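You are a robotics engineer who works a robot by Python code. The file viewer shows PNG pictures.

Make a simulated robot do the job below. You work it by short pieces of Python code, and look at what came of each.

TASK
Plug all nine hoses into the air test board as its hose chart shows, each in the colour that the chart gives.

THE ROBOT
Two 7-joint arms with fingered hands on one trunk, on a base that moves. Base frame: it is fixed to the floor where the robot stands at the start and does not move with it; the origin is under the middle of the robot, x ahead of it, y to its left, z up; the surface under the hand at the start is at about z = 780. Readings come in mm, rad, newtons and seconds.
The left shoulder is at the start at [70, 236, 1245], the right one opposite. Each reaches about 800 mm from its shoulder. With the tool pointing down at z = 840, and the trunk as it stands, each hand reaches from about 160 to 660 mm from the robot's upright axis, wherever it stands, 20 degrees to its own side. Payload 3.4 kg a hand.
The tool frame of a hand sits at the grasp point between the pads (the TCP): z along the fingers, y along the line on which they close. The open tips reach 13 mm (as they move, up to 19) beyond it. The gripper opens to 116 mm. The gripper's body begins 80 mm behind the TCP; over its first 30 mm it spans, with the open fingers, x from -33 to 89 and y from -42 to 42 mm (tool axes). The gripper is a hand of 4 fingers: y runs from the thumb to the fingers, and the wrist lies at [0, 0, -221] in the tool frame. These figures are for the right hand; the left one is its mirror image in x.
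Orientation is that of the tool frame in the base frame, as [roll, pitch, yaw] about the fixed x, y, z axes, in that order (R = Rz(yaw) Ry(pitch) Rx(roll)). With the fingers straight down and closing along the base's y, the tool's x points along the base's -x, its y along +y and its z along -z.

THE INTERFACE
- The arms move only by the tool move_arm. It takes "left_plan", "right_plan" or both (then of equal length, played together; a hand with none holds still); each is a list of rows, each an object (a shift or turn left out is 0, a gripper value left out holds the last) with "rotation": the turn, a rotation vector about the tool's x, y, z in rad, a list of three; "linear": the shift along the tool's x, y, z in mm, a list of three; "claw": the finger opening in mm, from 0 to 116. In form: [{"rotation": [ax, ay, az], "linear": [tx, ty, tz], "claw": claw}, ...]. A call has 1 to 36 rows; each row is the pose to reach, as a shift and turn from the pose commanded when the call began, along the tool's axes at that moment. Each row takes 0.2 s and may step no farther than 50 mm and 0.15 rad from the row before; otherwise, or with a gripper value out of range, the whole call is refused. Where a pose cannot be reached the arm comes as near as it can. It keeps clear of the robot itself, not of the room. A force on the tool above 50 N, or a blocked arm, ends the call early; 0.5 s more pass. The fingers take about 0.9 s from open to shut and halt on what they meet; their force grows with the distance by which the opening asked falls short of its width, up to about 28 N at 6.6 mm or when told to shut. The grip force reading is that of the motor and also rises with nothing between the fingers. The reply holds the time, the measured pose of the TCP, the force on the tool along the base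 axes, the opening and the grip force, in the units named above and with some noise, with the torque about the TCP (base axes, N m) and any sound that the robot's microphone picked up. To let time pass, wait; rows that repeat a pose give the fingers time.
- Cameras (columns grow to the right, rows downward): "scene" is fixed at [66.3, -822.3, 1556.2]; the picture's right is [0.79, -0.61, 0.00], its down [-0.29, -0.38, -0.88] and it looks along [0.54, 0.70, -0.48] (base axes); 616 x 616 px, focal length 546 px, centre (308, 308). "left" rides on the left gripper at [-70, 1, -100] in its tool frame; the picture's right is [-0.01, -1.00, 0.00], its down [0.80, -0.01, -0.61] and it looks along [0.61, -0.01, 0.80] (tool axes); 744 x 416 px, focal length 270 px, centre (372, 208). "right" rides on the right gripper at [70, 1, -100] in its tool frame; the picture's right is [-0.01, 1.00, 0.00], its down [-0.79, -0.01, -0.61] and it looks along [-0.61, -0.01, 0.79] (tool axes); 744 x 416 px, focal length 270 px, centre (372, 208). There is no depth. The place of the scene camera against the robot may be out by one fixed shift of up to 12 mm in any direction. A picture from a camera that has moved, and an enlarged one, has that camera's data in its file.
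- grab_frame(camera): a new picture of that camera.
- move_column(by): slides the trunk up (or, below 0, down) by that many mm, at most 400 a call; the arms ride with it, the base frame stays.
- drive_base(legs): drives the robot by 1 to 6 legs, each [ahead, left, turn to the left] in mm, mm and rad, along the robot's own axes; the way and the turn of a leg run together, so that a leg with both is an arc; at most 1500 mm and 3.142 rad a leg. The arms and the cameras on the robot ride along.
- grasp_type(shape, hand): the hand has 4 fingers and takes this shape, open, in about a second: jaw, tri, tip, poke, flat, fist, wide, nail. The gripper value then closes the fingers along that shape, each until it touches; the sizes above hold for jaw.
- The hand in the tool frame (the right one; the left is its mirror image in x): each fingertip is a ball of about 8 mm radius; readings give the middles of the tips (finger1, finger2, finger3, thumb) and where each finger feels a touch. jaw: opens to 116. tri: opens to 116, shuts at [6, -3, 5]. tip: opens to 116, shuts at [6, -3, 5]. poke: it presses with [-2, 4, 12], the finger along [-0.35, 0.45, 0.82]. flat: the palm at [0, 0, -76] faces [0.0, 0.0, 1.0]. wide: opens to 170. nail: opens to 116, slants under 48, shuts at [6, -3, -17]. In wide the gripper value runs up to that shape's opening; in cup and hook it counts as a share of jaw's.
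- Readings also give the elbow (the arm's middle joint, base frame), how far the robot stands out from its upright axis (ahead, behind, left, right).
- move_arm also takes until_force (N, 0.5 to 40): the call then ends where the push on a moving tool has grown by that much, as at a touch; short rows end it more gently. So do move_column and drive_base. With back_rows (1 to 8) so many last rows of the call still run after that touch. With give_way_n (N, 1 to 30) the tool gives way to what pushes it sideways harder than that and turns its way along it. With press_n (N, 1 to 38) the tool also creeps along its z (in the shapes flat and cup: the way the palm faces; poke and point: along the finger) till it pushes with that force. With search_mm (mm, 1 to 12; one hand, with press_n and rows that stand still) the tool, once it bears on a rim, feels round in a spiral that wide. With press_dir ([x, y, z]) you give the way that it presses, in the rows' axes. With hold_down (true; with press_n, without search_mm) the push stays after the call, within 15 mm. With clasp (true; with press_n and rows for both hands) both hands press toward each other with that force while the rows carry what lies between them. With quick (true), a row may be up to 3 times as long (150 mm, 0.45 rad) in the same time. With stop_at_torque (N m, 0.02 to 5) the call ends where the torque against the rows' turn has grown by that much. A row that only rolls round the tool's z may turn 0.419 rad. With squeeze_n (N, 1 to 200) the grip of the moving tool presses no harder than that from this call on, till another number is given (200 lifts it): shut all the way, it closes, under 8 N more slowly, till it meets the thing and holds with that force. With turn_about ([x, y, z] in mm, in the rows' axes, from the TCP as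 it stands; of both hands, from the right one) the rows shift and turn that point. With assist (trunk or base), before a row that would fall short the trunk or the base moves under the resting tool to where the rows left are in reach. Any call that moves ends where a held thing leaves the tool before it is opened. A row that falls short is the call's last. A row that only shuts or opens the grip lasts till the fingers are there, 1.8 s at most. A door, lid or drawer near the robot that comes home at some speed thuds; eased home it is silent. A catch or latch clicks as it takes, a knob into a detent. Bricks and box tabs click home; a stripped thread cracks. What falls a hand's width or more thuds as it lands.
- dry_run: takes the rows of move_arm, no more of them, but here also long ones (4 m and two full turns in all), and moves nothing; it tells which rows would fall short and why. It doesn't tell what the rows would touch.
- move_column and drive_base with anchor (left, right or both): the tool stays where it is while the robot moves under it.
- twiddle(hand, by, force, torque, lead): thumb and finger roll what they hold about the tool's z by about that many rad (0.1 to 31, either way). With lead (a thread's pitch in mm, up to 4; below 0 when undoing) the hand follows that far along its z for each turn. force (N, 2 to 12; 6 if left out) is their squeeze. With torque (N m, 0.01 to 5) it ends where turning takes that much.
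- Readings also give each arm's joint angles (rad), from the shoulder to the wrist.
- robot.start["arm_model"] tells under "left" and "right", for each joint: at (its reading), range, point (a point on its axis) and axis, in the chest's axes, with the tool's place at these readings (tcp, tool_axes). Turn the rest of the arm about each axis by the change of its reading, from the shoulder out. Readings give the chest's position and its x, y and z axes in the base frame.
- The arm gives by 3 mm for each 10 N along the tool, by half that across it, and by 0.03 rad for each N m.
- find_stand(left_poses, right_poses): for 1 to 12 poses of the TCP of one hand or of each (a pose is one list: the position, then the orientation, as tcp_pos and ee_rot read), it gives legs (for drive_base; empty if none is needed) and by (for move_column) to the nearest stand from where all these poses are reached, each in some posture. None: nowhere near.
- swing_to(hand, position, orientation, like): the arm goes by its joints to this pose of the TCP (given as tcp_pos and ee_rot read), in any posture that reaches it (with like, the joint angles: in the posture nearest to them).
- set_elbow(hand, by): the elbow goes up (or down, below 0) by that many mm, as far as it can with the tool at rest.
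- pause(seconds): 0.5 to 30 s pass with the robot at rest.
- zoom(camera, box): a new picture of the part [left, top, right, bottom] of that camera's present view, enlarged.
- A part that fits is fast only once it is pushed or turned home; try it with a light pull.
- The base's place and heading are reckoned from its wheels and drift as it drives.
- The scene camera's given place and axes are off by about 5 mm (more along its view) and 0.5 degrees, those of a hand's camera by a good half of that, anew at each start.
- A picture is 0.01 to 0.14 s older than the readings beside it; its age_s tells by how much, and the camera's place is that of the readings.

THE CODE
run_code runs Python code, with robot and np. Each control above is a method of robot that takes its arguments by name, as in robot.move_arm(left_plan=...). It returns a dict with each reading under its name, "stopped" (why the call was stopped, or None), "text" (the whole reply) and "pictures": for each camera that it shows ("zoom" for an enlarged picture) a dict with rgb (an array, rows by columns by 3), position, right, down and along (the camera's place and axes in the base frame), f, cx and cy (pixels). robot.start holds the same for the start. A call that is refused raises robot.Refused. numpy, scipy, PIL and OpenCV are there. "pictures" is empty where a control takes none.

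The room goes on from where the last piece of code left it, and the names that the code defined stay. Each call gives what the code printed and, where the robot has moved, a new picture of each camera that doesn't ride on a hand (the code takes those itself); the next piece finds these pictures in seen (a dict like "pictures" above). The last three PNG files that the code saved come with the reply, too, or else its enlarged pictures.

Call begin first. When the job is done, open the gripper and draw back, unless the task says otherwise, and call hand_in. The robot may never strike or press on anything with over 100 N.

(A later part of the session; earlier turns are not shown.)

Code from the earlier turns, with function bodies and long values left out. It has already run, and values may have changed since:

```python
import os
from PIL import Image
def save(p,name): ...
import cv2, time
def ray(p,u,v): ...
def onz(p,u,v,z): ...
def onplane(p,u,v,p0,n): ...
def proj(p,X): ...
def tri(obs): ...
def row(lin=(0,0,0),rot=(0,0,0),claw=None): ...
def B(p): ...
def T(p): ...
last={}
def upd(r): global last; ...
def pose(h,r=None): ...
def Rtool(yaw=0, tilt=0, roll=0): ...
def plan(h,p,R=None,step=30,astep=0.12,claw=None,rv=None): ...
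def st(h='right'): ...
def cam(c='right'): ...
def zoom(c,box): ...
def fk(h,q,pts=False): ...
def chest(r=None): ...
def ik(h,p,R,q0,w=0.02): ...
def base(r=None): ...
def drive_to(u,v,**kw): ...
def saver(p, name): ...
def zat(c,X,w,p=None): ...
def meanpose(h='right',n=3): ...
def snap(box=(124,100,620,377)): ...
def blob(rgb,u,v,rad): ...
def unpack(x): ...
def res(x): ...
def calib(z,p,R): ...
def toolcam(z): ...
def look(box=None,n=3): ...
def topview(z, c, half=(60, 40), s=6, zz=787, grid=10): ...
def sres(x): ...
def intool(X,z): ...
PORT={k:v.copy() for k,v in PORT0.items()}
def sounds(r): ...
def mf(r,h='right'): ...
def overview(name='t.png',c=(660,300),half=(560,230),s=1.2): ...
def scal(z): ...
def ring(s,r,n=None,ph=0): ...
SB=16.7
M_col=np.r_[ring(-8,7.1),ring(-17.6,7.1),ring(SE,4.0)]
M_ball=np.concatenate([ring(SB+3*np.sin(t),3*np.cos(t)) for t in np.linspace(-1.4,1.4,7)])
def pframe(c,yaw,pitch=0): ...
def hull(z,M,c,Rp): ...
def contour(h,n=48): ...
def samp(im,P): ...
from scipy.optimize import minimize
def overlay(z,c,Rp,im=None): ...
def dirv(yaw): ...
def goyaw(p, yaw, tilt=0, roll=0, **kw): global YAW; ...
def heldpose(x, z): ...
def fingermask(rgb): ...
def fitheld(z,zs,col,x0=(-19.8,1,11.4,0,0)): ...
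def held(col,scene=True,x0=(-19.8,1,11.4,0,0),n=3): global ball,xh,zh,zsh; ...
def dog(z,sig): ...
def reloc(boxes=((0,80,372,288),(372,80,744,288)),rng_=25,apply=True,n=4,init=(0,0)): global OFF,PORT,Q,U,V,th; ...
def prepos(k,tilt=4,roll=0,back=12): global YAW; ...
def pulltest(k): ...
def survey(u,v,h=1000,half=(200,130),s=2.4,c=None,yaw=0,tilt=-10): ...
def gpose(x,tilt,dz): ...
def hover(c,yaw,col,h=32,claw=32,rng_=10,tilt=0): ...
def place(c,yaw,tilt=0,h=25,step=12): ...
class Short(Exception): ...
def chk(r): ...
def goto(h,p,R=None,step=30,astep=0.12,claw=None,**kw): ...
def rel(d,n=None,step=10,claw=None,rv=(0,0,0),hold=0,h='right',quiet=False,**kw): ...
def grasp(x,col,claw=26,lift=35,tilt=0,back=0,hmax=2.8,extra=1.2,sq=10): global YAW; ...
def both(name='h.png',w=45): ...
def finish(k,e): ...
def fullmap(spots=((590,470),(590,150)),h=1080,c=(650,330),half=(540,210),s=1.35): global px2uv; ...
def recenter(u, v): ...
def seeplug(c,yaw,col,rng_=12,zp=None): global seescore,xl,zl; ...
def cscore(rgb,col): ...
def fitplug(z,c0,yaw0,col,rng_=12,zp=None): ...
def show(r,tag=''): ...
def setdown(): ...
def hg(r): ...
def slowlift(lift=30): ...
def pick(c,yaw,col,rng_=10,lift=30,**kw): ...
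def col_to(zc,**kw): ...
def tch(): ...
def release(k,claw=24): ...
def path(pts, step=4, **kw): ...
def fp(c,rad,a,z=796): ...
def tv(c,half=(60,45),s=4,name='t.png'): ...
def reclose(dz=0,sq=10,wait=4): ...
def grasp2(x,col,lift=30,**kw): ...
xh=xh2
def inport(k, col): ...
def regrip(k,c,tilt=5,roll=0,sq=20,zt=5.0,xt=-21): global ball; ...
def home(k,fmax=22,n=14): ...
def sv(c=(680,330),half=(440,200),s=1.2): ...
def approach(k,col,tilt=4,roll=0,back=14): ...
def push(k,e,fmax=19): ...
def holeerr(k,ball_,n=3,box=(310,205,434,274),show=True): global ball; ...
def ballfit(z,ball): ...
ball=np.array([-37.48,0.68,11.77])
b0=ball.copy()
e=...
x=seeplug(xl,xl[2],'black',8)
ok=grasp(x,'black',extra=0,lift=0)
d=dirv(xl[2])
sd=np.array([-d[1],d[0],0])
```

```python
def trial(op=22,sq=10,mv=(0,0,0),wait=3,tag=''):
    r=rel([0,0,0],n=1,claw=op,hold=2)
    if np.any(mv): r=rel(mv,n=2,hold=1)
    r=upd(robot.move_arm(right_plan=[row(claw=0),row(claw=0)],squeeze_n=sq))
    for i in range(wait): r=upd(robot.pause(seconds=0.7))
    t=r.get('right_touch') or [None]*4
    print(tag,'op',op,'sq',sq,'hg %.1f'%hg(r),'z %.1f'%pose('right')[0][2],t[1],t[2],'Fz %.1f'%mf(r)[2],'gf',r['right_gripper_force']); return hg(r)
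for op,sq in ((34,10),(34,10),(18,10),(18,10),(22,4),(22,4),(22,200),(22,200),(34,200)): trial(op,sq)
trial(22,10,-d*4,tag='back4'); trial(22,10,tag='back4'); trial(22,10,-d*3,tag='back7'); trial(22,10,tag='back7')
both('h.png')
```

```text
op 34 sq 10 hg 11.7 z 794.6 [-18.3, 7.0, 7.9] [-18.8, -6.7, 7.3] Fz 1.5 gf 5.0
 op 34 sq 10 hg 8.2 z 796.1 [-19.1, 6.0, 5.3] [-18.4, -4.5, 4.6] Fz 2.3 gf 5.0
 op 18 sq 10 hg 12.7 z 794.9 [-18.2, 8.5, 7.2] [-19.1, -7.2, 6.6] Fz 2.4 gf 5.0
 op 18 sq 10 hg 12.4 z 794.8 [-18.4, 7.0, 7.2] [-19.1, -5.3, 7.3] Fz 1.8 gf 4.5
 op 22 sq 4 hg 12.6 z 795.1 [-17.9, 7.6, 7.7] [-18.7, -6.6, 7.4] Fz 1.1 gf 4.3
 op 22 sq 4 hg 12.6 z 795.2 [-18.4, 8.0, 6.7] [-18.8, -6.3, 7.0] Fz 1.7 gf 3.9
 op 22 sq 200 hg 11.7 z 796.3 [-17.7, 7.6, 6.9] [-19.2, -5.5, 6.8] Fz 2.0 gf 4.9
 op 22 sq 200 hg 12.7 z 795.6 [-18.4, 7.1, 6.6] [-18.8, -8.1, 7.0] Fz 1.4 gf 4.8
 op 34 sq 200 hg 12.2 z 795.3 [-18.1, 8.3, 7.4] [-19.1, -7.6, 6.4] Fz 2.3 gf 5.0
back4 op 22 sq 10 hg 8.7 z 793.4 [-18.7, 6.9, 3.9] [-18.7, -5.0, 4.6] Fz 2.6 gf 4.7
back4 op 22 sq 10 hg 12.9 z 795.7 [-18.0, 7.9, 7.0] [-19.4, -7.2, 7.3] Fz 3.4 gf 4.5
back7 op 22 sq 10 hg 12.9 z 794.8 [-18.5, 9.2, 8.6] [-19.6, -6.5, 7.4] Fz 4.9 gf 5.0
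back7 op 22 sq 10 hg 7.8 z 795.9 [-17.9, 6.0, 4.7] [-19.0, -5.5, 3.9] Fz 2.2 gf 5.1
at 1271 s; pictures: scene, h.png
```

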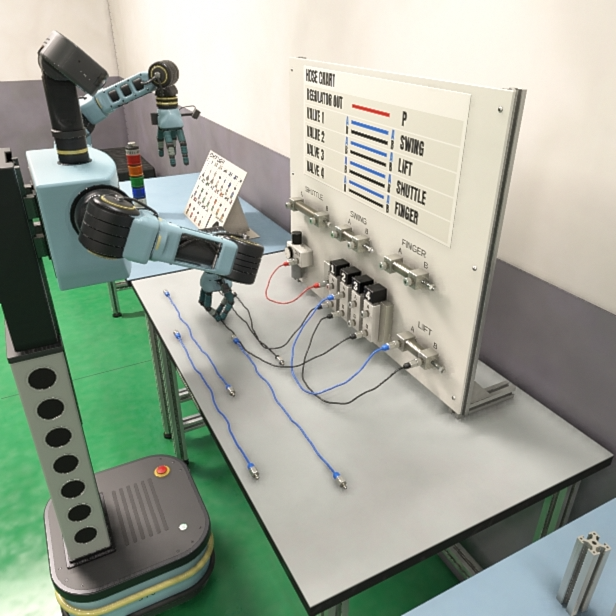

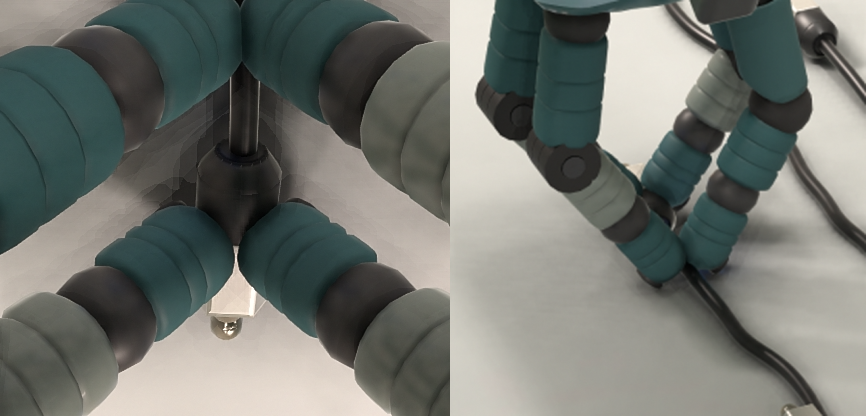

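```python
def deep(n=25):
    h=[]
    for i in range(n):
        h.append(round(hg(last),1))
        if hg(last)<10: break
        r=rel([0,0,0],n=1,claw=23,hold=1)
        r=upd(robot.move_arm(right_plan=[row(claw=0),row(claw=0)],squeeze_n=10))
        for j in range(2): r=upd(robot.pause(seconds=0.8))
    print('closings',h); return hg(last)<10
def grasp2(x,col,lift=30,back=2,**kw):
    if not grasp(x,col,extra=0,lift=0,back=back,**kw): return False
    if not deep(): return False
    return slowlift(lift)
rel([0,0,0],n=1,claw=28,hold=2); rel([0,0,15],step=5)
x=seeplug(xl[:2]+sd[:2]*24,xl[2],'black',8)
ok=grasp2(x,'black'); print(ok)
if ok:
    os.rename('r.png','g.png')
    goyaw([650,470,920],85,step=12,astep=0.1); col_to(1320,anchor='right'); goyaw([700,250,1060],45,step=14,astep=0.1); goyaw([760,60,1075],10,step=14,astep=0.1); st()
    e=approach('FB','black',tilt=2); st()
```

```text
plug [634.08 536.64  88.63] score 1.3
plug [634.25 535.75  88.86] score 1.3
corr [-0.62 -0.55  0.  ] -0.0
touch dz 0.9 None
[[-18.8, 9.5, 3.1], [-18.9, -7.4, 3.0]] [None, [-19.0, 7.2, 3.3], [-18.7, -4.8, 4.2], [20.2, -7.0, 15.3]] [ 0.19 -0.07  3.48] 5.4
closings [8.4]
lifted 824.0 [[-18.3, 9.0, 3.3], [-19.0, -6.3, 2.9]] [None, [-18.3, 5.8, 4.6], [-20.2, -3.6, 6.2], None] Fz 0.1 gf 5.0
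True
right UVz [ 760.19   62.36 1073.7 ] rpy [ 0.09 -0.4  10.07] F [-1.17  0.44 -0.6 ] gap 0.0 gf 9.9 q [ 1.31  1.21 -1.33  1.67  1.48 -1.57 -1.3 ] elb [ 469.87  -46.16 1293.4 ]
held [-19.48   1.86  11.52  -2.08   4.14] ball [-36.12   1.26  10.32] score 0.68
ball [-36.12   1.26  10.32] -> [-36.36   1.25   9.85] 1.0
hole seen-model [-0.   -1.08  0.92] r mm 3.14 hole-ball [14.38 -0.66 -1.28]
right UVz [ 831.73    5.26 1066.4 ] rpy [-0.15 -2.01  1.81] F [ 0.16  0.33 -0.5 ] gap 0.0 gf 9.9 q [ 1.34  1.   -1.31  1.18  1.42 -1.55 -1.44] elb [ 519.2   -17.33 1287.1 ]
at 1314 s; pictures: scene, g.png, r.png
```

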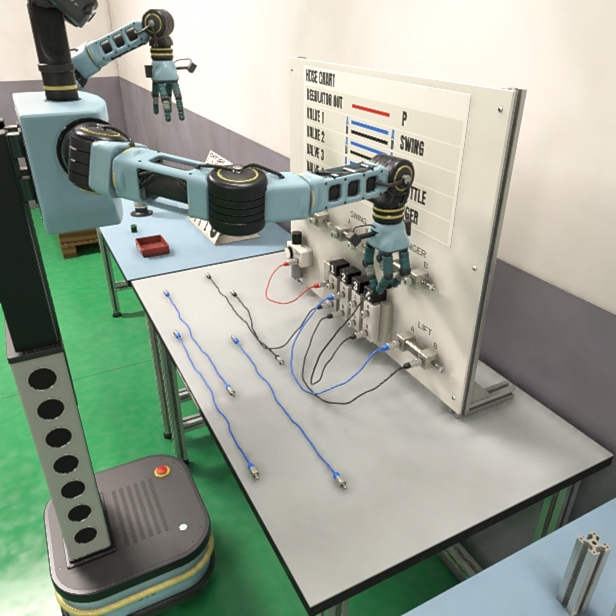

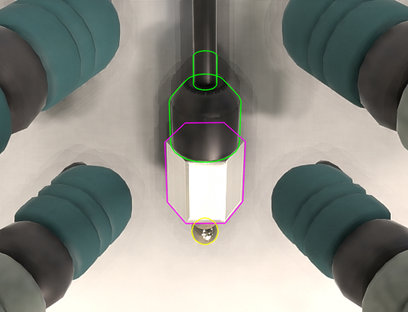

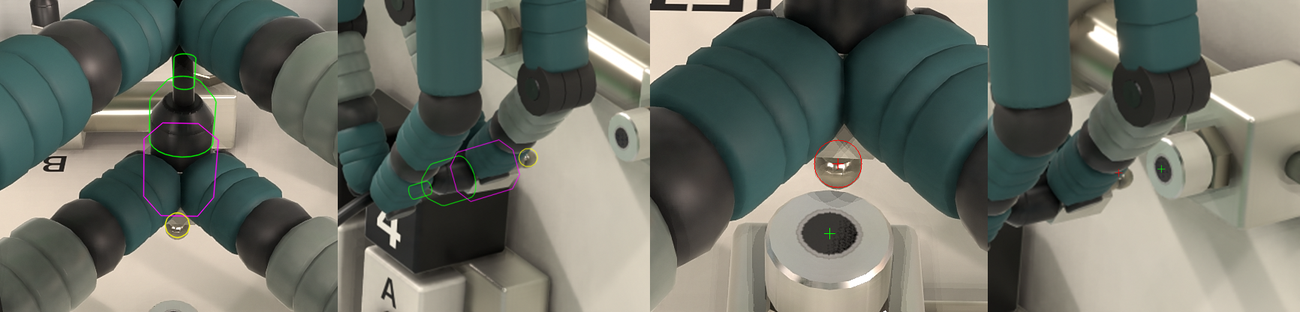

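```python
def fitheld(z,zs,col,x0=(-21.5,1,11.4,0,-1)):
    x0=np.array(x0,float); D=[]
    for zz in ([z] if zs is None else [z,zs]):
        ppm=zz['f']/np.dot(z['tp']-zz['position'],zz['along']); g=np.asarray(zz['rgb']).astype(np.float32).mean(2)
        gs=cv2.GaussianBlur(g,(0,0),0.25*ppm); sc=cscore(zz['rgb'],col)
        D.append((zz,ppm,cv2.GaussianBlur(sc,(0,0),0.3*ppm),cv2.Sobel(gs,cv2.CV_32F,1,0)/8*ppm,cv2.Sobel(gs,cv2.CV_32F,0,1)/8*ppm,1-fingermask(zz['rgb'])))
    def score(x):
        c,Rp=heldpose(x,z); s=0
        for j,(zz,ppm,sc,gx,gy,ok) in enumerate(D):
            w=1 if j==0 else 0.4
            P,N=contour(hull(zz,M_col,c,Rp)); s+=w*np.mean(np.tanh((samp(sc,P-N*.6*ppm)-samp(sc,P+N*.6*ppm))/0.4)*samp(ok,P))
            P,N=contour(hull(zz,M_ball,c,Rp),20); sx,sy=samp(gx,P),samp(gy,P)
            s+=0.4*np.mean(np.tanh(np.maximum(np.abs(sx*N[:,0]+sy*N[:,1])-np.abs(sx*N[:,1]-sy*N[:,0]),0)/25)*samp(ok,P))
        return s-0.01*np.sum(((x-x0)/[2.5,2,2,6,7])**2)
    rs=np.random.default_rng(1); C=x0+rs.normal(size=(700,5))*[1.8,0.9,1.3,2.5,4]; C=C[np.argsort([-score(c) for c in C])[:6]]; best=None
    for y0 in C:
        o=minimize(lambda y:-score(y),y0,method='Nelder-Mead',options=dict(initial_simplex=y0+np.r_[np.zeros((1,5)),np.diag([.7,.7,.7,2,2])],xatol=.05,fatol=1e-3))
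        if best is None or o.fun<best.fun: best=o
    return best.x,-best.fun
def held(col,scene=True,x0=(-21.5,1,11.4,0,-1),n=4):
    global ball,xh,zh,zsh
    z=look([248,140,496,279],n=n); zs=scal(zat('scene',z['tp']+z['tR']@[-15,0,10],50))
    xh,s=fitheld(z,zs if scene else None,col,x0); c,Rp=heldpose(xh,z)
    ball=z['tR'].T@(B(c+Rp[:,0]*SB)-z['tp']); print('held',xh,'ball',ball,'score',round(s,2))
    a=overlay(z,c,Rp)[:,150:600]; b=cv2.resize(overlay(zs,c,Rp),(416,416),interpolation=cv2.INTER_AREA)
    Image.fromarray(np.concatenate([a,b],1)).save('h.png'); zh,zsh=z,zs
rel([-20,0,0],step=5)
e=approach('FB','black',tilt=2)
```

```text
held [-20.18   1.94   9.32  -1.14  -5.99] ball [-36.78   1.61  11.06] score 0.95
ball [-36.78   1.61  11.06] -> [-37.12   1.3   10.41] 0.83
hole seen-model [ 0.   -0.43  0.44] r mm 3.17 hole-ball [12.92  0.33 -0.74]
at 1322 s; pictures: scene, r.png
```

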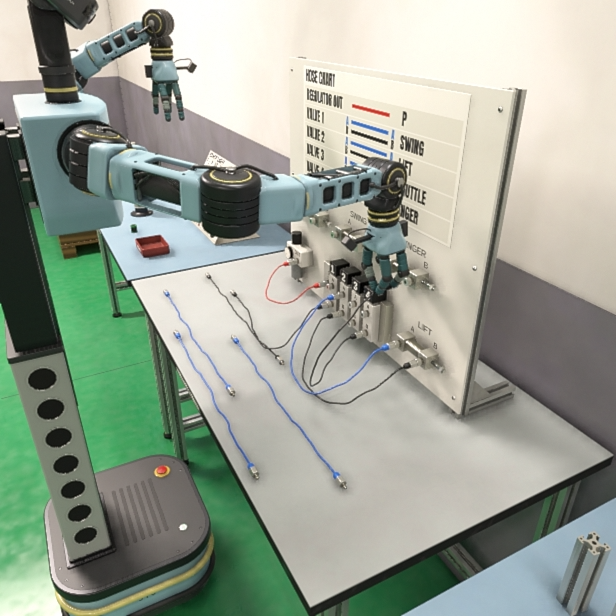

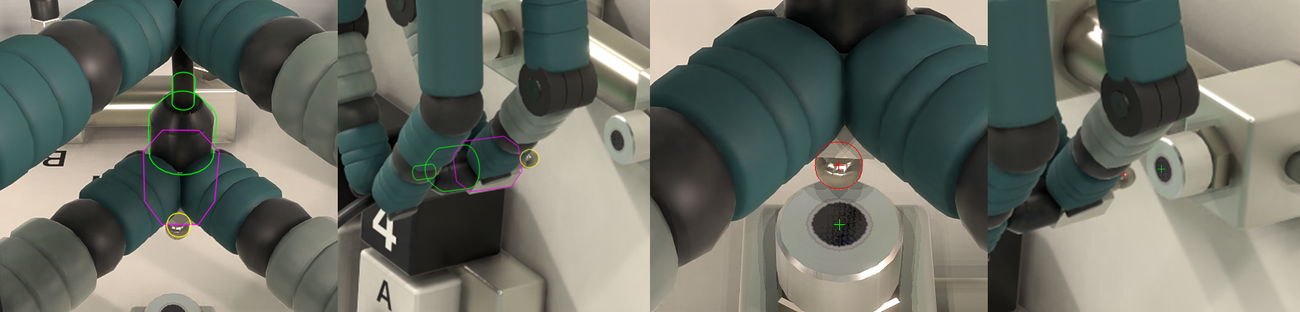

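```python
if finish('FB',e+[0,0,0.2]):
    goyaw([740,120,1100],0,0); z=survey(720,280,1000,c=(710,270),half=(160,90),s=2.6,tilt=-12); st()
```

```text
HEARD snap
-3.7:-0.1,0.3,-0.6 | -1.0:-0.1,0.0,-0.1 | -0.4:-0.2,-0.6,-0.0 | -0.1:-1.8,-0.8,0.3 | 0.3:-2.7,0.2,-0.2 | 2.3:-4.3,-0.3,-0.4 | 3.6:-5.5,-0.1,0.8 | 3.9:-7.0,-0.5,-0.2 | 5.1:-8.9,-0.3,0.1 | 6.6:-10.8,-0.0,0.7 | 8.4:-12.1,0.5,0.8 | 8.9:-13.6,0.3,0.9 | 10.4:-10.3,-0.5,2.2
snapped True
pull b [10.1 -0.4  0.5] F [ 6.2 -1.4  3.1]
holds True
right UVz [ 718.88  279.82 1000.5 ] rpy [ 0.32 12.15  0.09] F [-0.89 -0.13  0.  ] gap 115.2 gf 0.1 q [ 1.24  0.69 -1.46  1.66  1.48 -1.61 -0.62] elb [ 566.21   43.49 1248.8 ]
at 1353 s; pictures: scene, p.png, t.png
```

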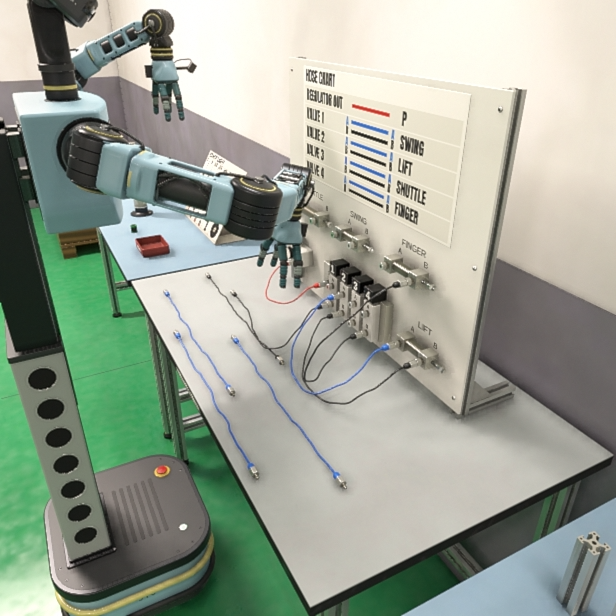

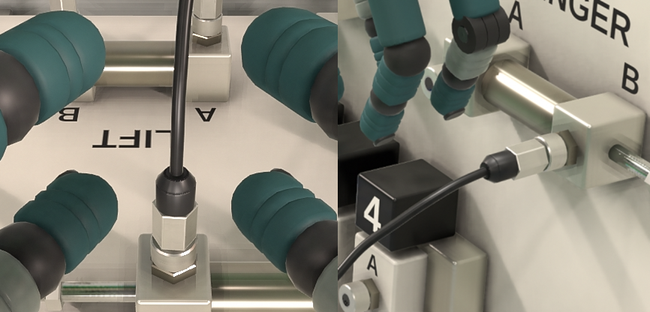

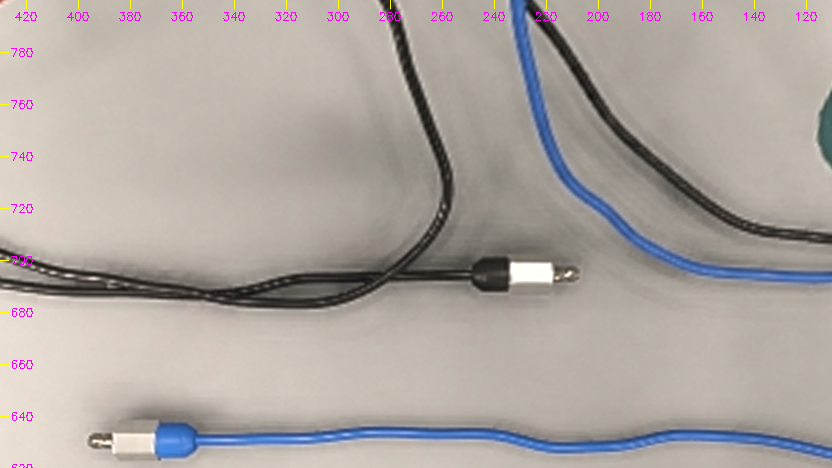

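```python
col_to(1200,anchor='right')
goyaw([720,245,900],0,0,claw=60)
upd(robot.grasp_type(shape='poke',hand='right')); rel([0,0,0],n=1,claw=0,hold=2)
goyaw(fp((720,241),0,0,812),0,step=12); r=rel([0,0,-22],step=2,until_force=2.5,quiet=True); st(); rel([0,0,1.2],n=1)
r=rel([0,62,0],step=4,until_force=5); rel([0,-10,10],step=4); rel([-10,-5,90],step=15)
upd(robot.grasp_type(shape='jaw',hand='right'))
z=survey(720,280,960,c=(710,270),half=(130,70),s=3,tilt=-12)
```

```text
right UVz [722.45 239.82 796.  ] rpy [-0.26 -0.06 -0.03] F [-0.24  0.27  1.3 ] gap 0.0 gf 0.1 q [ 1.1   0.84 -1.55  1.76  1.19 -1.31 -0.6 ] elb [ 530.43   15.27 1105.6 ]
at 1374 s; pictures: scene, t.png
```

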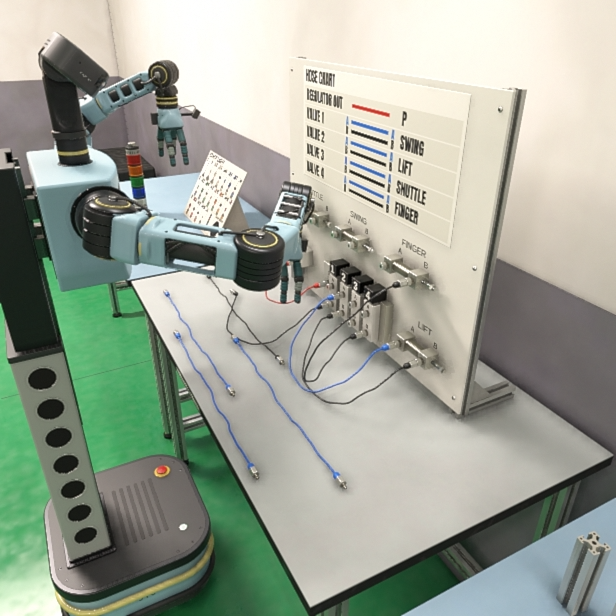

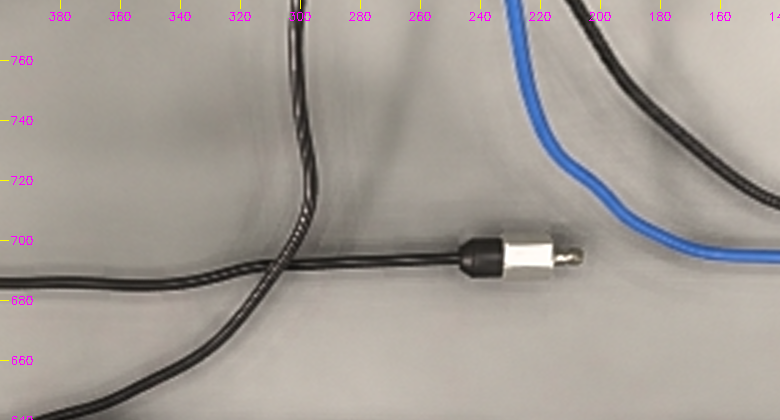

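```python
ok=pick((695,223),-88,'black'); print(ok); st()
if ok:
    os.rename('r.png','g.png')
    goyaw([610,260,880],-90,step=10); goyaw([580,300,980],-90,step=10); st()
    save(zoom('scene',[150,230,350,430]),'s.png')
```

```text
plug [696.26 226.79 -88.74] score 1.39
plug [695.11 224.69 -88.87] score 1.36
corr [-0.59 -0.68  0.  ] 0.2
touch dz 0.1 [None, None, None, [16.5, -21.3, 13.6]]
[[-18.9, 11.4, 3.9], [-18.8, -13.7, 4.3]] [[16.9, 11.4, 14.0], [-18.9, 6.6, 7.1], [-18.8, -7.2, 7.5], [18.3, -5.7, 15.2]] [-0.43 -0.41  4.46] 5.2
closings [12.6, 8.5]
lifted 823.6 [[-19.1, 6.9, 3.4], [-18.6, -7.0, 3.6]] [None, [-15.8, 6.1, 7.3], [-21.2, -6.0, 8.9], None] Fz -0.2 gf 9.9
True
right UVz [695.5 246.8 823.6] rpy [ -0.03   0.   -89.06] F [ 0.11 -0.79 -0.5 ] gap 0.2 gf 9.9 q [ 1.08  0.9  -1.48  1.93  1.18 -1.4   1.03] elb [ 518.51    2.47 1109.  ]
right UVz [579.88 299.86 979.4 ] rpy [  0.15   0.06 -90.04] F [-0.07 -0.21 -0.1 ] gap 0.2 gf 10.1 q [ 1.29  0.91 -1.28  2.47  1.5  -1.74  1.52] elb [ 532.58   -0.58 1149.1 ]
at 1404 s; pictures: scene, g.png, s.png
```

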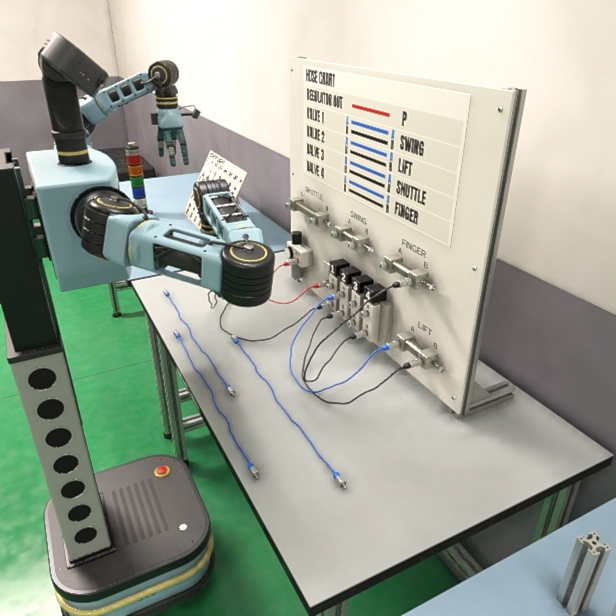

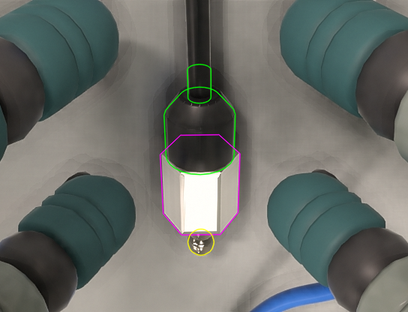

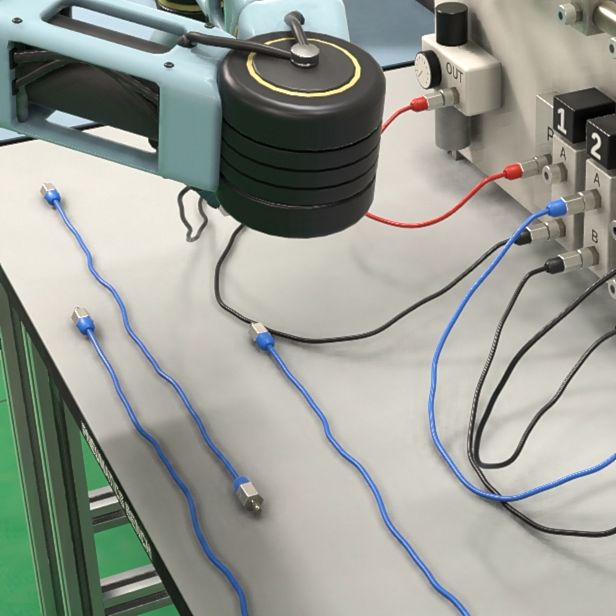

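```python
r=upd(robot.move_column(by=215)); st()
goyaw([620,520,1290],-90,step=10); goyaw([620,540,1370],-90,step=6); st()
goyaw([588,520,1368],-90,step=6); upd(robot.pause(seconds=3)); st(); print(tch())
save(zoom('scene',[150,200,350,400]),'s.png')
```

```text
right UVz [ 579.61  300.33 1194.4 ] rpy [  0.03   0.06 -90.04] F [-0.47 -0.27  0.5 ] gap 0.2 gf 10.2 q [ 1.29  0.91 -1.29  2.46  1.51 -1.74  1.52] elb [ 535.05   -0.94 1363.1 ]
right UVz [ 619.39  541.42 1371.3 ] rpy [ -0.15  -0.23 -90.09] F [-0.71  0.   -1.  ] gap 0.2 gf 9.4 q [ 1.95 -0.06 -1.36  1.46  1.94 -1.79  1.6 ] elb [ 598.07  241.54 1519.4 ]
right UVz [ 588.89  519.41 1367.6 ] rpy [ -0.15  -0.23 -90.09] F [-0.24 -0.44 -0.3 ] gap 0.2 gf 9.6 q [ 1.96  0.03 -1.34  1.65  1.98 -1.76  1.71] elb [ 601.13  218.54 1518.4 ]
True
at 1423 s; pictures: scene, s.png
```

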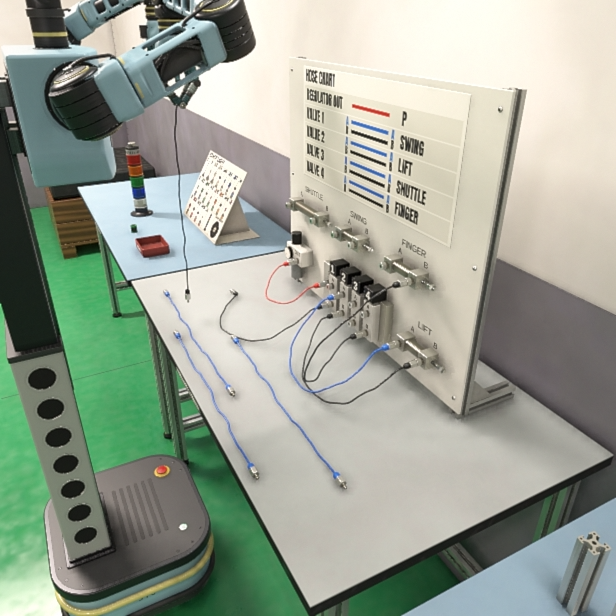

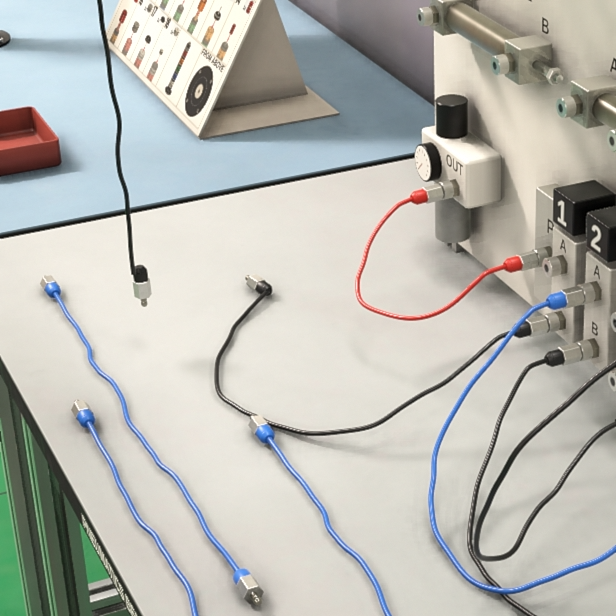

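```python
z=zoom('scene',[170,270,210,310]); a=cv2.resize(z['rgb'],(400,400),interpolation=cv2.INTER_AREA)
z=zoom('scene',[212,275,252,315]); b=cv2.resize(z['rgb'],(400,400),interpolation=cv2.INTER_AREA)
Image.fromarray(np.concatenate([a,b],1)).save('s.png')
```

```text
at 1427 s; pictures: s.png
```

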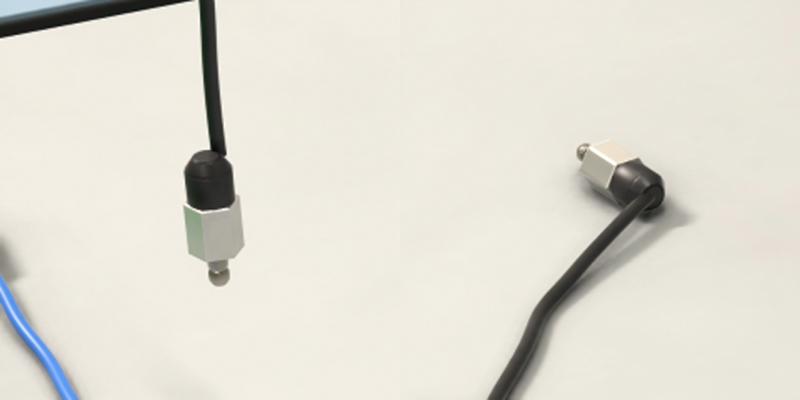

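```python
goyaw([588,512,1332],-90,step=6); goyaw([586,440,1305],-90,step=6); goyaw([586,320,1275],-90,step=8); st()
goyaw([620,240,1150],-80,step=12)
goyaw([700,200,1030],-45,step=12); col_to(1220,anchor='right'); goyaw([770,200,930],-10,step=12); st(); print(tch())
save(zoom('scene',[150,250,350,450]),'s.png')
```

```text
right UVz [ 584.97  319.47 1277.  ] rpy [ -0.21  -0.06 -90.09] F [-0.5  -0.07 -0.3 ] gap 0.2 gf 9.2 q [ 1.74  0.82 -1.4   2.35  1.86 -1.7   1.56] elb [ 551.39   19.87 1453.3 ]
right UVz [770.36 200.47 930.5 ] rpy [  0.09  -0.06 -10.11] F [0.88 1.64 0.1 ] gap 0.2 gf 9.9 q [ 1.45  0.91 -1.62  1.71  1.47 -1.43 -0.58] elb [ 540.74    2.4  1196.5 ]
True
at 1453 s; pictures: scene, s.png
```

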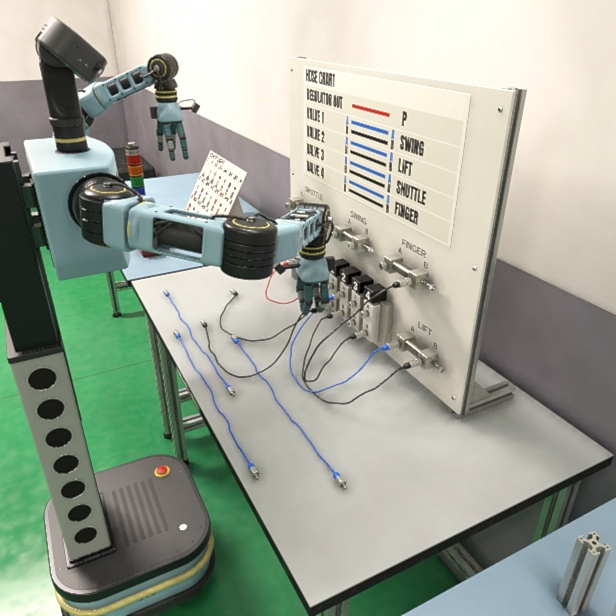

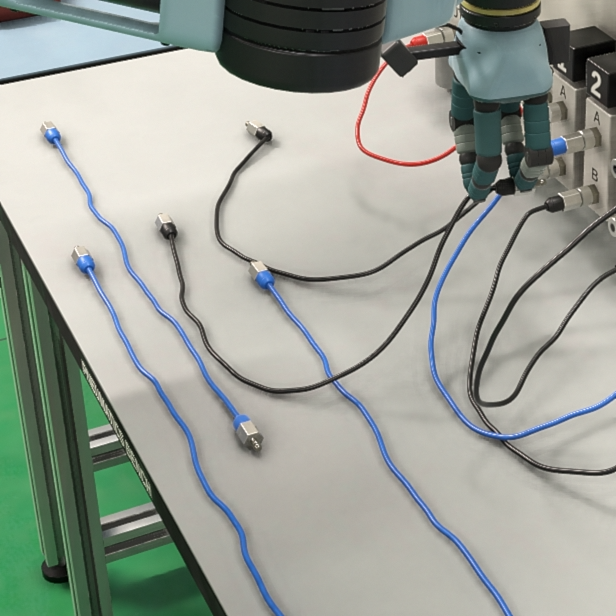

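```python
def approach(k,col,tilt=4,roll=0,back=14,off=(-66,0,12)):
    goyaw(PORT[k]+off,0,0,roll,step=10,astep=0.1)
    if not tch(): print('NO TOUCH',last.get('right_touch'))
    held(col)
    e=prepos(k,max(tilt,-xh[4]),roll,back)
    a=np.array(Image.open('h.png')); b=np.array(Image.open('r.png')); os.remove('h.png')
    Image.fromarray(np.concatenate([a,b],1)).resize((1300,312),Image.LANCZOS).save('r.png')
    return e
goyaw([800,195,905],0,0,12,step=10)
e=approach('3B','black',roll=12,off=(-66,-4,14)); st()
```

```text
held [-19.44   0.39  11.17  -1.76  -2.08] ball [-36.13  -0.12  11.78] score 1.0
ball [-36.13  -0.12  11.78] -> [-36.51   0.37  11.03] 0.83
hole seen-model [ 0.   -1.55 -0.37] r mm 3.3 hole-ball [15.33 -2.05 -1.04]
right UVz [821.81 198.79 866.8 ] rpy [12.18 -3.95  0.55] F [-0.21  0.78 -0.6 ] gap 0.2 gf 10.3 q [ 1.31  0.84 -1.61  1.41  1.58 -1.14 -1.06] elb [ 549.38   13.42 1166.4 ]
at 1462 s; pictures: scene, r.png
```

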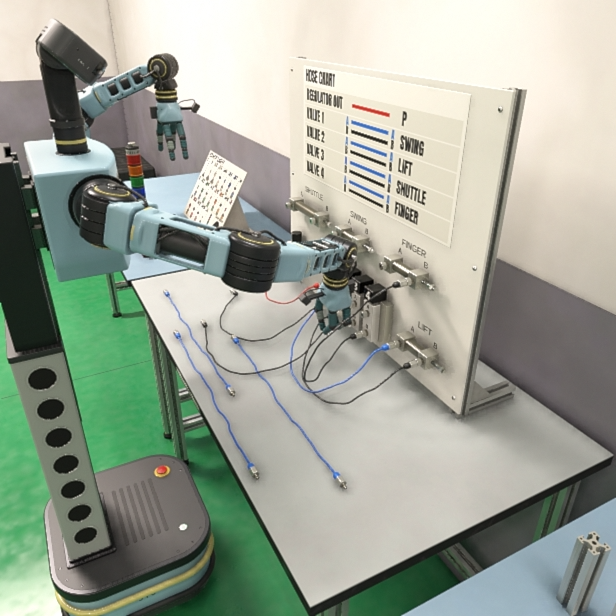

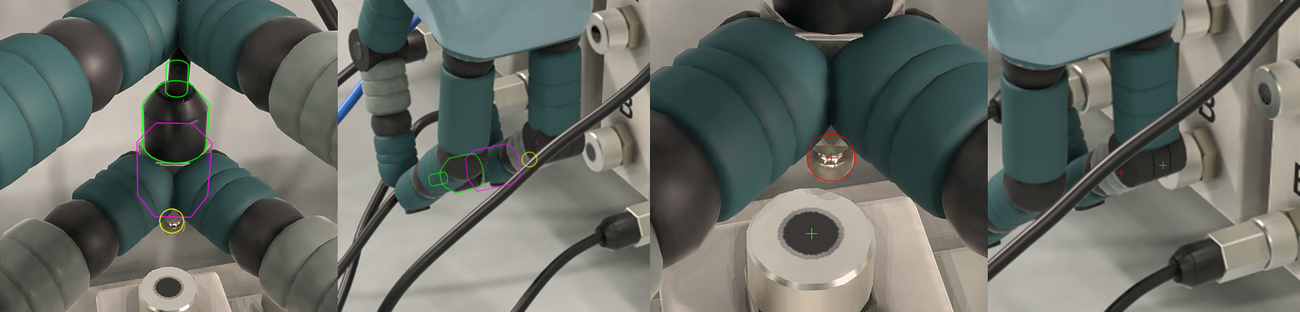

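```python
if finish('3B',e):
    goyaw([740,230,980],0,0); z=survey(660,480,1000,c=(640,480),half=(220,120),s=2,tilt=-12); st()
```

```text
HEARD snap
halt [11.78 -0.88 -0.2 ] [0.01 0.05 0.01]
-3.0:0.1,0.3,-0.4 | -0.9:-0.1,0.3,0.2 | -0.7:-0.1,0.1,-0.3 | -0.4:-1.5,-0.1,0.6 | 1.7:-3.0,0.0,0.0 | 3.6:-4.5,-0.7,0.8 | 5.3:-4.5,-0.5,0.8 | 4.0:-6.0,0.3,0.2 | 5.5:-8.8,0.1,1.4 | 6.9:-11.2,0.2,1.1 | 7.4:-12.7,0.2,1.6 | 8.9:-9.9,-0.2,2.5 | 11.8:-10.0,-0.2,1.1
snapped False
at 1476 s; pictures: scene
```

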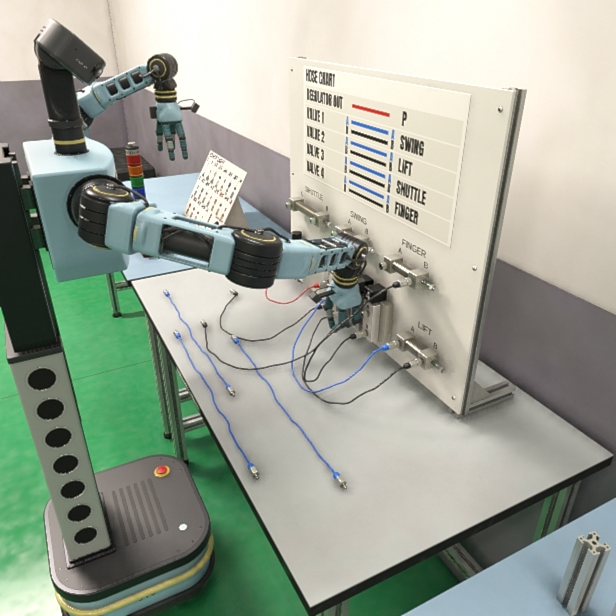

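```python
def push(k,e,fmax=19):
    r=rel([e[0]-6,e[1],e[2]],step=2,hold=2,until_force=4)
    if r['stopped']: return False
    d=-6; log=[]; res=False
    for i in range(22):
        r=rel([1.5,0,0],n=1,hold=3); d+=1.5; p,R=pose('right'); F=mf(r); b=T(p+R@ball)-PORT[k]
        log.append(f'{b[0]:.1f}:{F[0]:.1f},{F[1]:.1f},{F[2]:.1f}')
        if r.get('heard'): res='snap' in str(r['heard']); break
        if r['stopped'] or F[0]<-fmax or b[0]>11.5 or (d<=0 and F[0]<-3.8) or np.abs(T(r['right_ft_torque'])).max()>0.45 or np.abs(F[1:]).max()>7: print('halt',b,T(r['right_ft_torque'])); break
        if d>1 and np.abs(F[1:]).max()>2.2:
            r=rel([0,np.clip(F[1]*0.2,-.7,.7),np.clip(F[2]*0.25,-.7,.7)],n=1)
            if r.get('heard'): res='snap' in str(r['heard']); break
    print(' | '.join(log)); return res
ok=pulltest('3B'); print(ok)
if ok:
    release('3B',claw=21); goyaw([740,230,980],0,0); z=survey(660,480,1000,c=(640,480),half=(220,120),s=2,tilt=-12); st()
```

```text
pull b [10.1 -1.1  0.6] F [ 6.9  0.8 -0.6]
True
right UVz [ 658.6   478.71 1001.  ] rpy [ 0.32 12.32  0.09] F [0.16 0.33 0.3 ] gap 115.7 gf 0.1 q [ 1.54  0.17 -1.54  1.57  1.75 -1.62 -0.16] elb [ 623.55  180.92 1209.6 ]
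at 1495 s; pictures: scene, p.png, t.png
```

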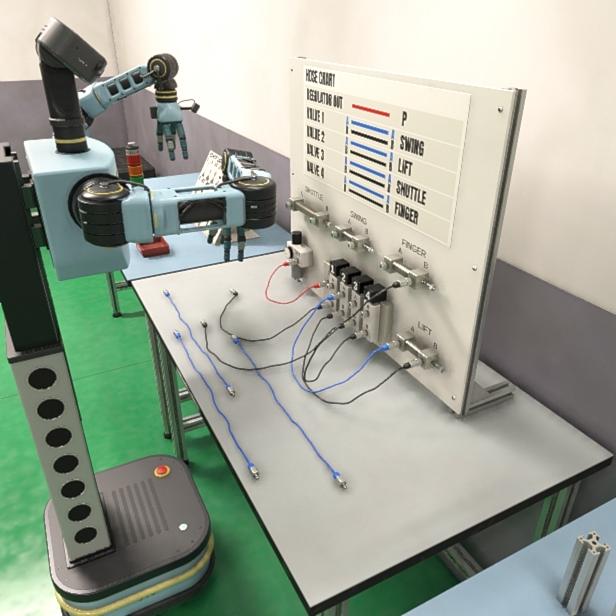

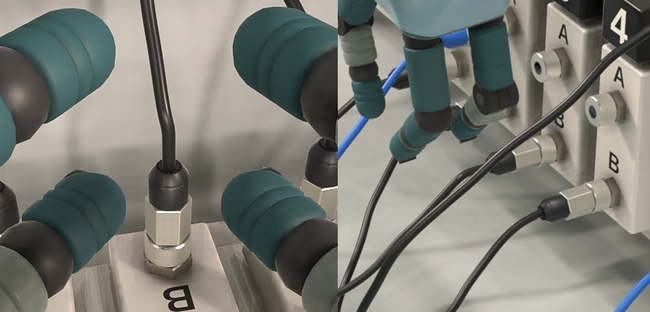

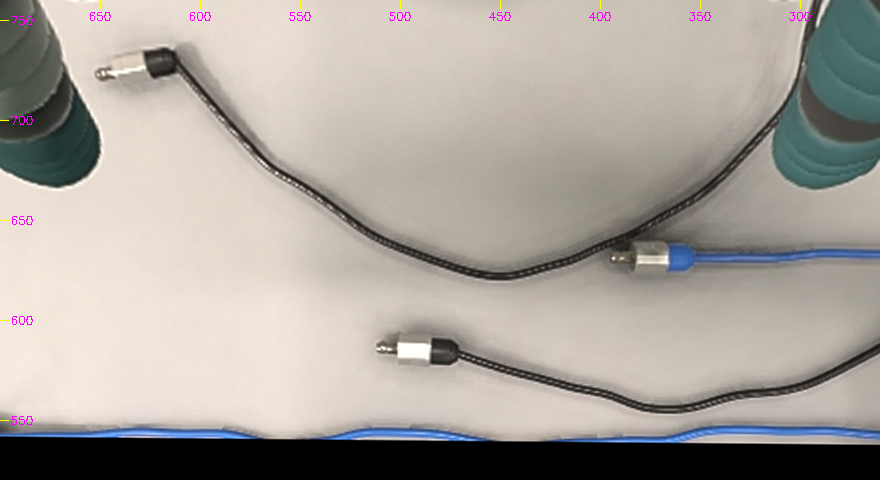

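```python
ok=pick((586,492),87,'black'); print(ok); st()
if ok:
    os.rename('r.png','g.png')
    goyaw([600,460,920],80,step=12,astep=0.1); r=upd(robot.move_column(by=100)); goyaw([700,430,1075],40,step=14,astep=0.1); goyaw([770,428,1075],5,step=14,astep=0.1); st()
    e=approach('ShB','black',tilt=2); st()
```

```text
plug [585.11 491.38  86.02] score 1.18
plug [585.08 492.89  86.34] score 1.27
corr [0.04 1.89 0.  ] 0.4
touch dz -0.7 [[20.3, 20.6, 14.0], None, None, [19.0, -21.2, 13.7]]
[[-17.8, 11.3, 4.4], [-19.1, -13.4, 3.1]] [[21.2, 12.3, 15.8], [-18.6, 5.4, 6.9], [-19.0, -8.9, 6.7], [20.9, -8.3, 15.8]] [-0.22 -0.15  4.87] 5.1
closings [12.4, 11.9, 11.6, 7.3]
lifted 824.6 [[-19.2, 6.8, 3.0], [-19.9, -6.8, 3.2]] [None, [-19.2, 5.9, 8.0], [-20.9, -6.5, 9.8], None] Fz 0.3 gf 9.7
True
right UVz [583.7  469.89 824.6 ] rpy [-0.03 -0.23 86.62] F [-0.45  1.05 -0.5 ] gap 0.0 gf 9.7 q [ 1.31  0.17 -1.91  1.84  1.2  -1.28 -1.31] elb [ 613.37  179.37 1141.2 ]
right UVz [ 768.61  426.77 1074.8 ] rpy [-0.49 -0.11  4.73] F [0.21 0.64 0.4 ] gap 0.0 gf 10.5 q [ 1.53  0.26 -1.58  1.43  1.53 -1.55 -0.48] elb [ 618.2   155.31 1303.3 ]
held [-23.01   0.81   9.92  -0.49   0.61] ball [-39.71   0.66   9.75] score 1.27
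ball [-39.71   0.66   9.75] -> [-39.57   0.77  10.02] 1.0
hole seen-model [-0.   -1.87 -2.32] r mm 3.19 hole-ball [16.03 -1.13 -1.67]
right UVz [ 827.99  426.12 1063.1 ] rpy [ 0.32 -2.01  0.6 ] F [ 0.04  0.41 -0.4 ] gap 0.0 gf 10.3 q [ 1.51  0.14 -1.58  1.12  1.5  -1.5  -0.6 ] elb [ 623.54  190.21 1303.4 ]
at 1547 s; pictures: scene, g.png, r.png
```

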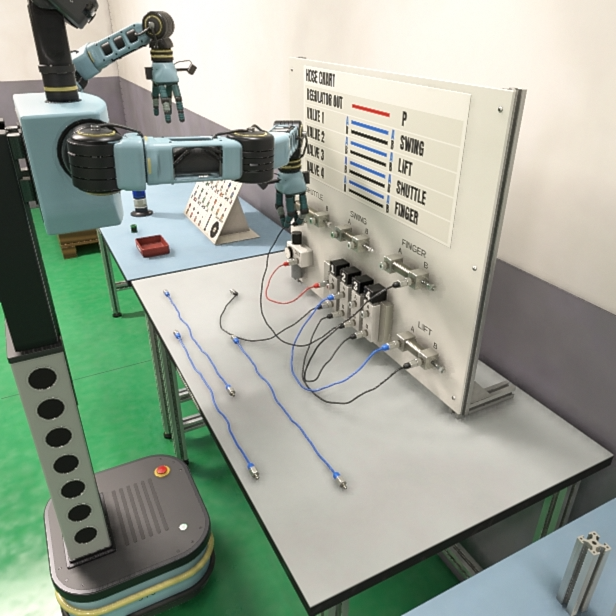

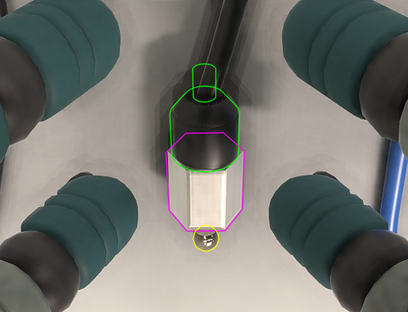

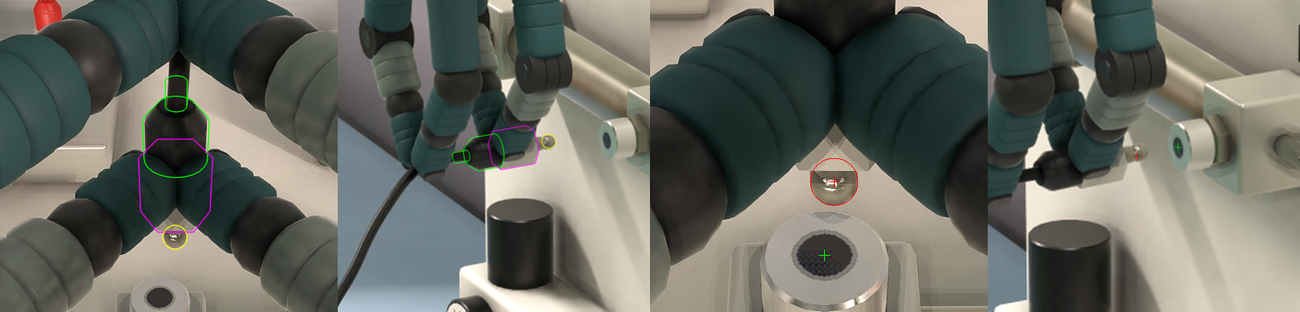

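```python
if finish('ShB',np.array([14.5,-1.1,-0.4])):
    goyaw([730,400,1130],0,0); save(zoom('scene',[150,180,450,480]),'s.png')
```

```text
HEARD snap
-5.0:0.6,-0.3,-0.3 | -3.8:-0.3,-0.0,-0.2 | -1.8:-0.5,-0.5,-0.1 | -0.8:-2.1,-0.3,-0.2 | 0.2:-2.9,-0.8,0.4 | 0.2:-4.2,-1.0,0.5 | 2.9:-5.7,-1.7,1.2 | 2.5:-7.1,-1.1,-0.0 | 5.5:-9.3,-0.9,0.5 | 3.9:-10.6,-0.5,0.8 | 5.8:-12.4,-1.1,0.7 | 6.3:-13.6,-0.6,0.5 | 9.8:-10.2,-0.7,1.7
snapped True
pull b [ 9.  -0.5 -0.8] F [ 5.4 -0.4  2.2]
holds True
at 1575 s; pictures: scene, p.png, s.png
```

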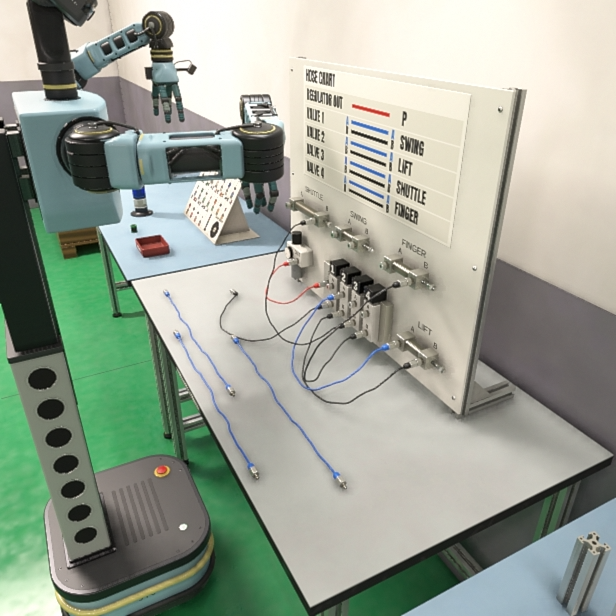

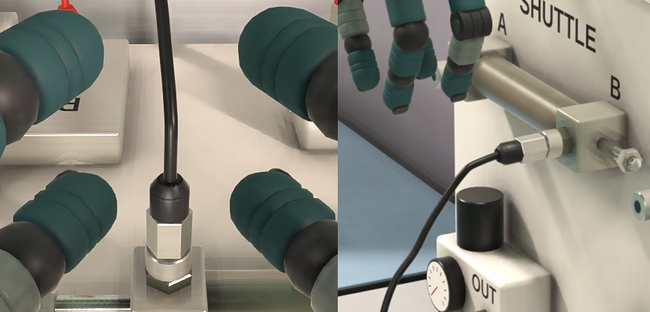

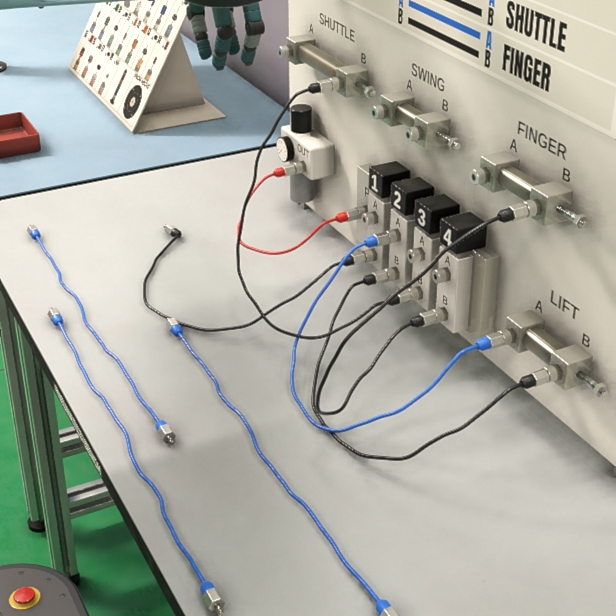

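```python
goyaw([640,250,1050],-30,claw=32); col_to(1230,anchor='right'); goyaw([670,0,960],-70); r=upd(robot.set_elbow(hand='right',by=-70)); st()
ok=pick((625,-188),-90,'blue'); print(ok); st()
if ok:
    os.rename('r.png','g.png')
    goyaw([615,-200,900],-90,step=10); st(); goyaw([615,-205,1010],-90,step=10); st()
    save(zoom('scene',[150,250,350,450]),'s.png')
```

```text
right UVz [674.62   2.73 959.1 ] rpy [  0.09   0.4  -69.58] F [ 0.56 -1.13 -0.1 ] gap 31.7 gf 0.0 q [-0.04  1.33  0.04  1.91  1.35 -1.65 -0.04] elb [ 376.79  -68.57 1167.8 ]
plug [ 627.47 -183.35  -90.48] score 1.49
plug [ 627.45 -184.77  -90.27] score 1.67
corr [-0.31 -1.37  0.  ] 0.3
touch dz 0.2 None
[[-18.9, 8.2, 3.7], [-19.0, -7.5, 2.9]] [None, [-18.4, 6.1, 6.2], [-19.8, -6.1, 4.5], [20.2, -6.3, 14.4]] [0.15 0.06 2.59] 5.8
closings [7.8]
lifted 822.9 [[-18.8, 7.8, 3.5], [-18.6, -7.2, 3.4]] [None, [-18.5, 5.6, 7.2], [-21.3, -5.3, 9.1], None] Fz 0.0 gf 9.7
True
right UVz [ 625.71 -163.4   822.9 ] rpy [ -0.09   0.06 -90.21] F [-0.03  0.2  -0.3 ] gap 0.0 gf 9.7 q [-0.23  1.1   0.19  1.32  1.14 -1.4  -0.31] elb [ 350.83  -50.75 1111.9 ]
right UVz [ 614.64 -201.33  900.4 ] rpy [ -0.21  -0.23 -90.09] F [1.16 0.37 0.3 ] gap 0.0 gf 9.9 q [-0.35  1.2   0.45  1.32  1.21 -1.55 -0.39] elb [ 344.66  -59.91 1139.5 ]
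right UVz [ 614.76 -203.64 1011.1 ] rpy [ -0.03   0.17 -90.27] F [ 0.52 -0.13 -0.3 ] gap 0.0 gf 10.0 q [-0.34  1.28  0.69  1.38  1.23 -1.83 -0.38] elb [ 350.65  -67.95 1165.9 ]
at 1610 s; pictures: scene, g.png, s.png
```

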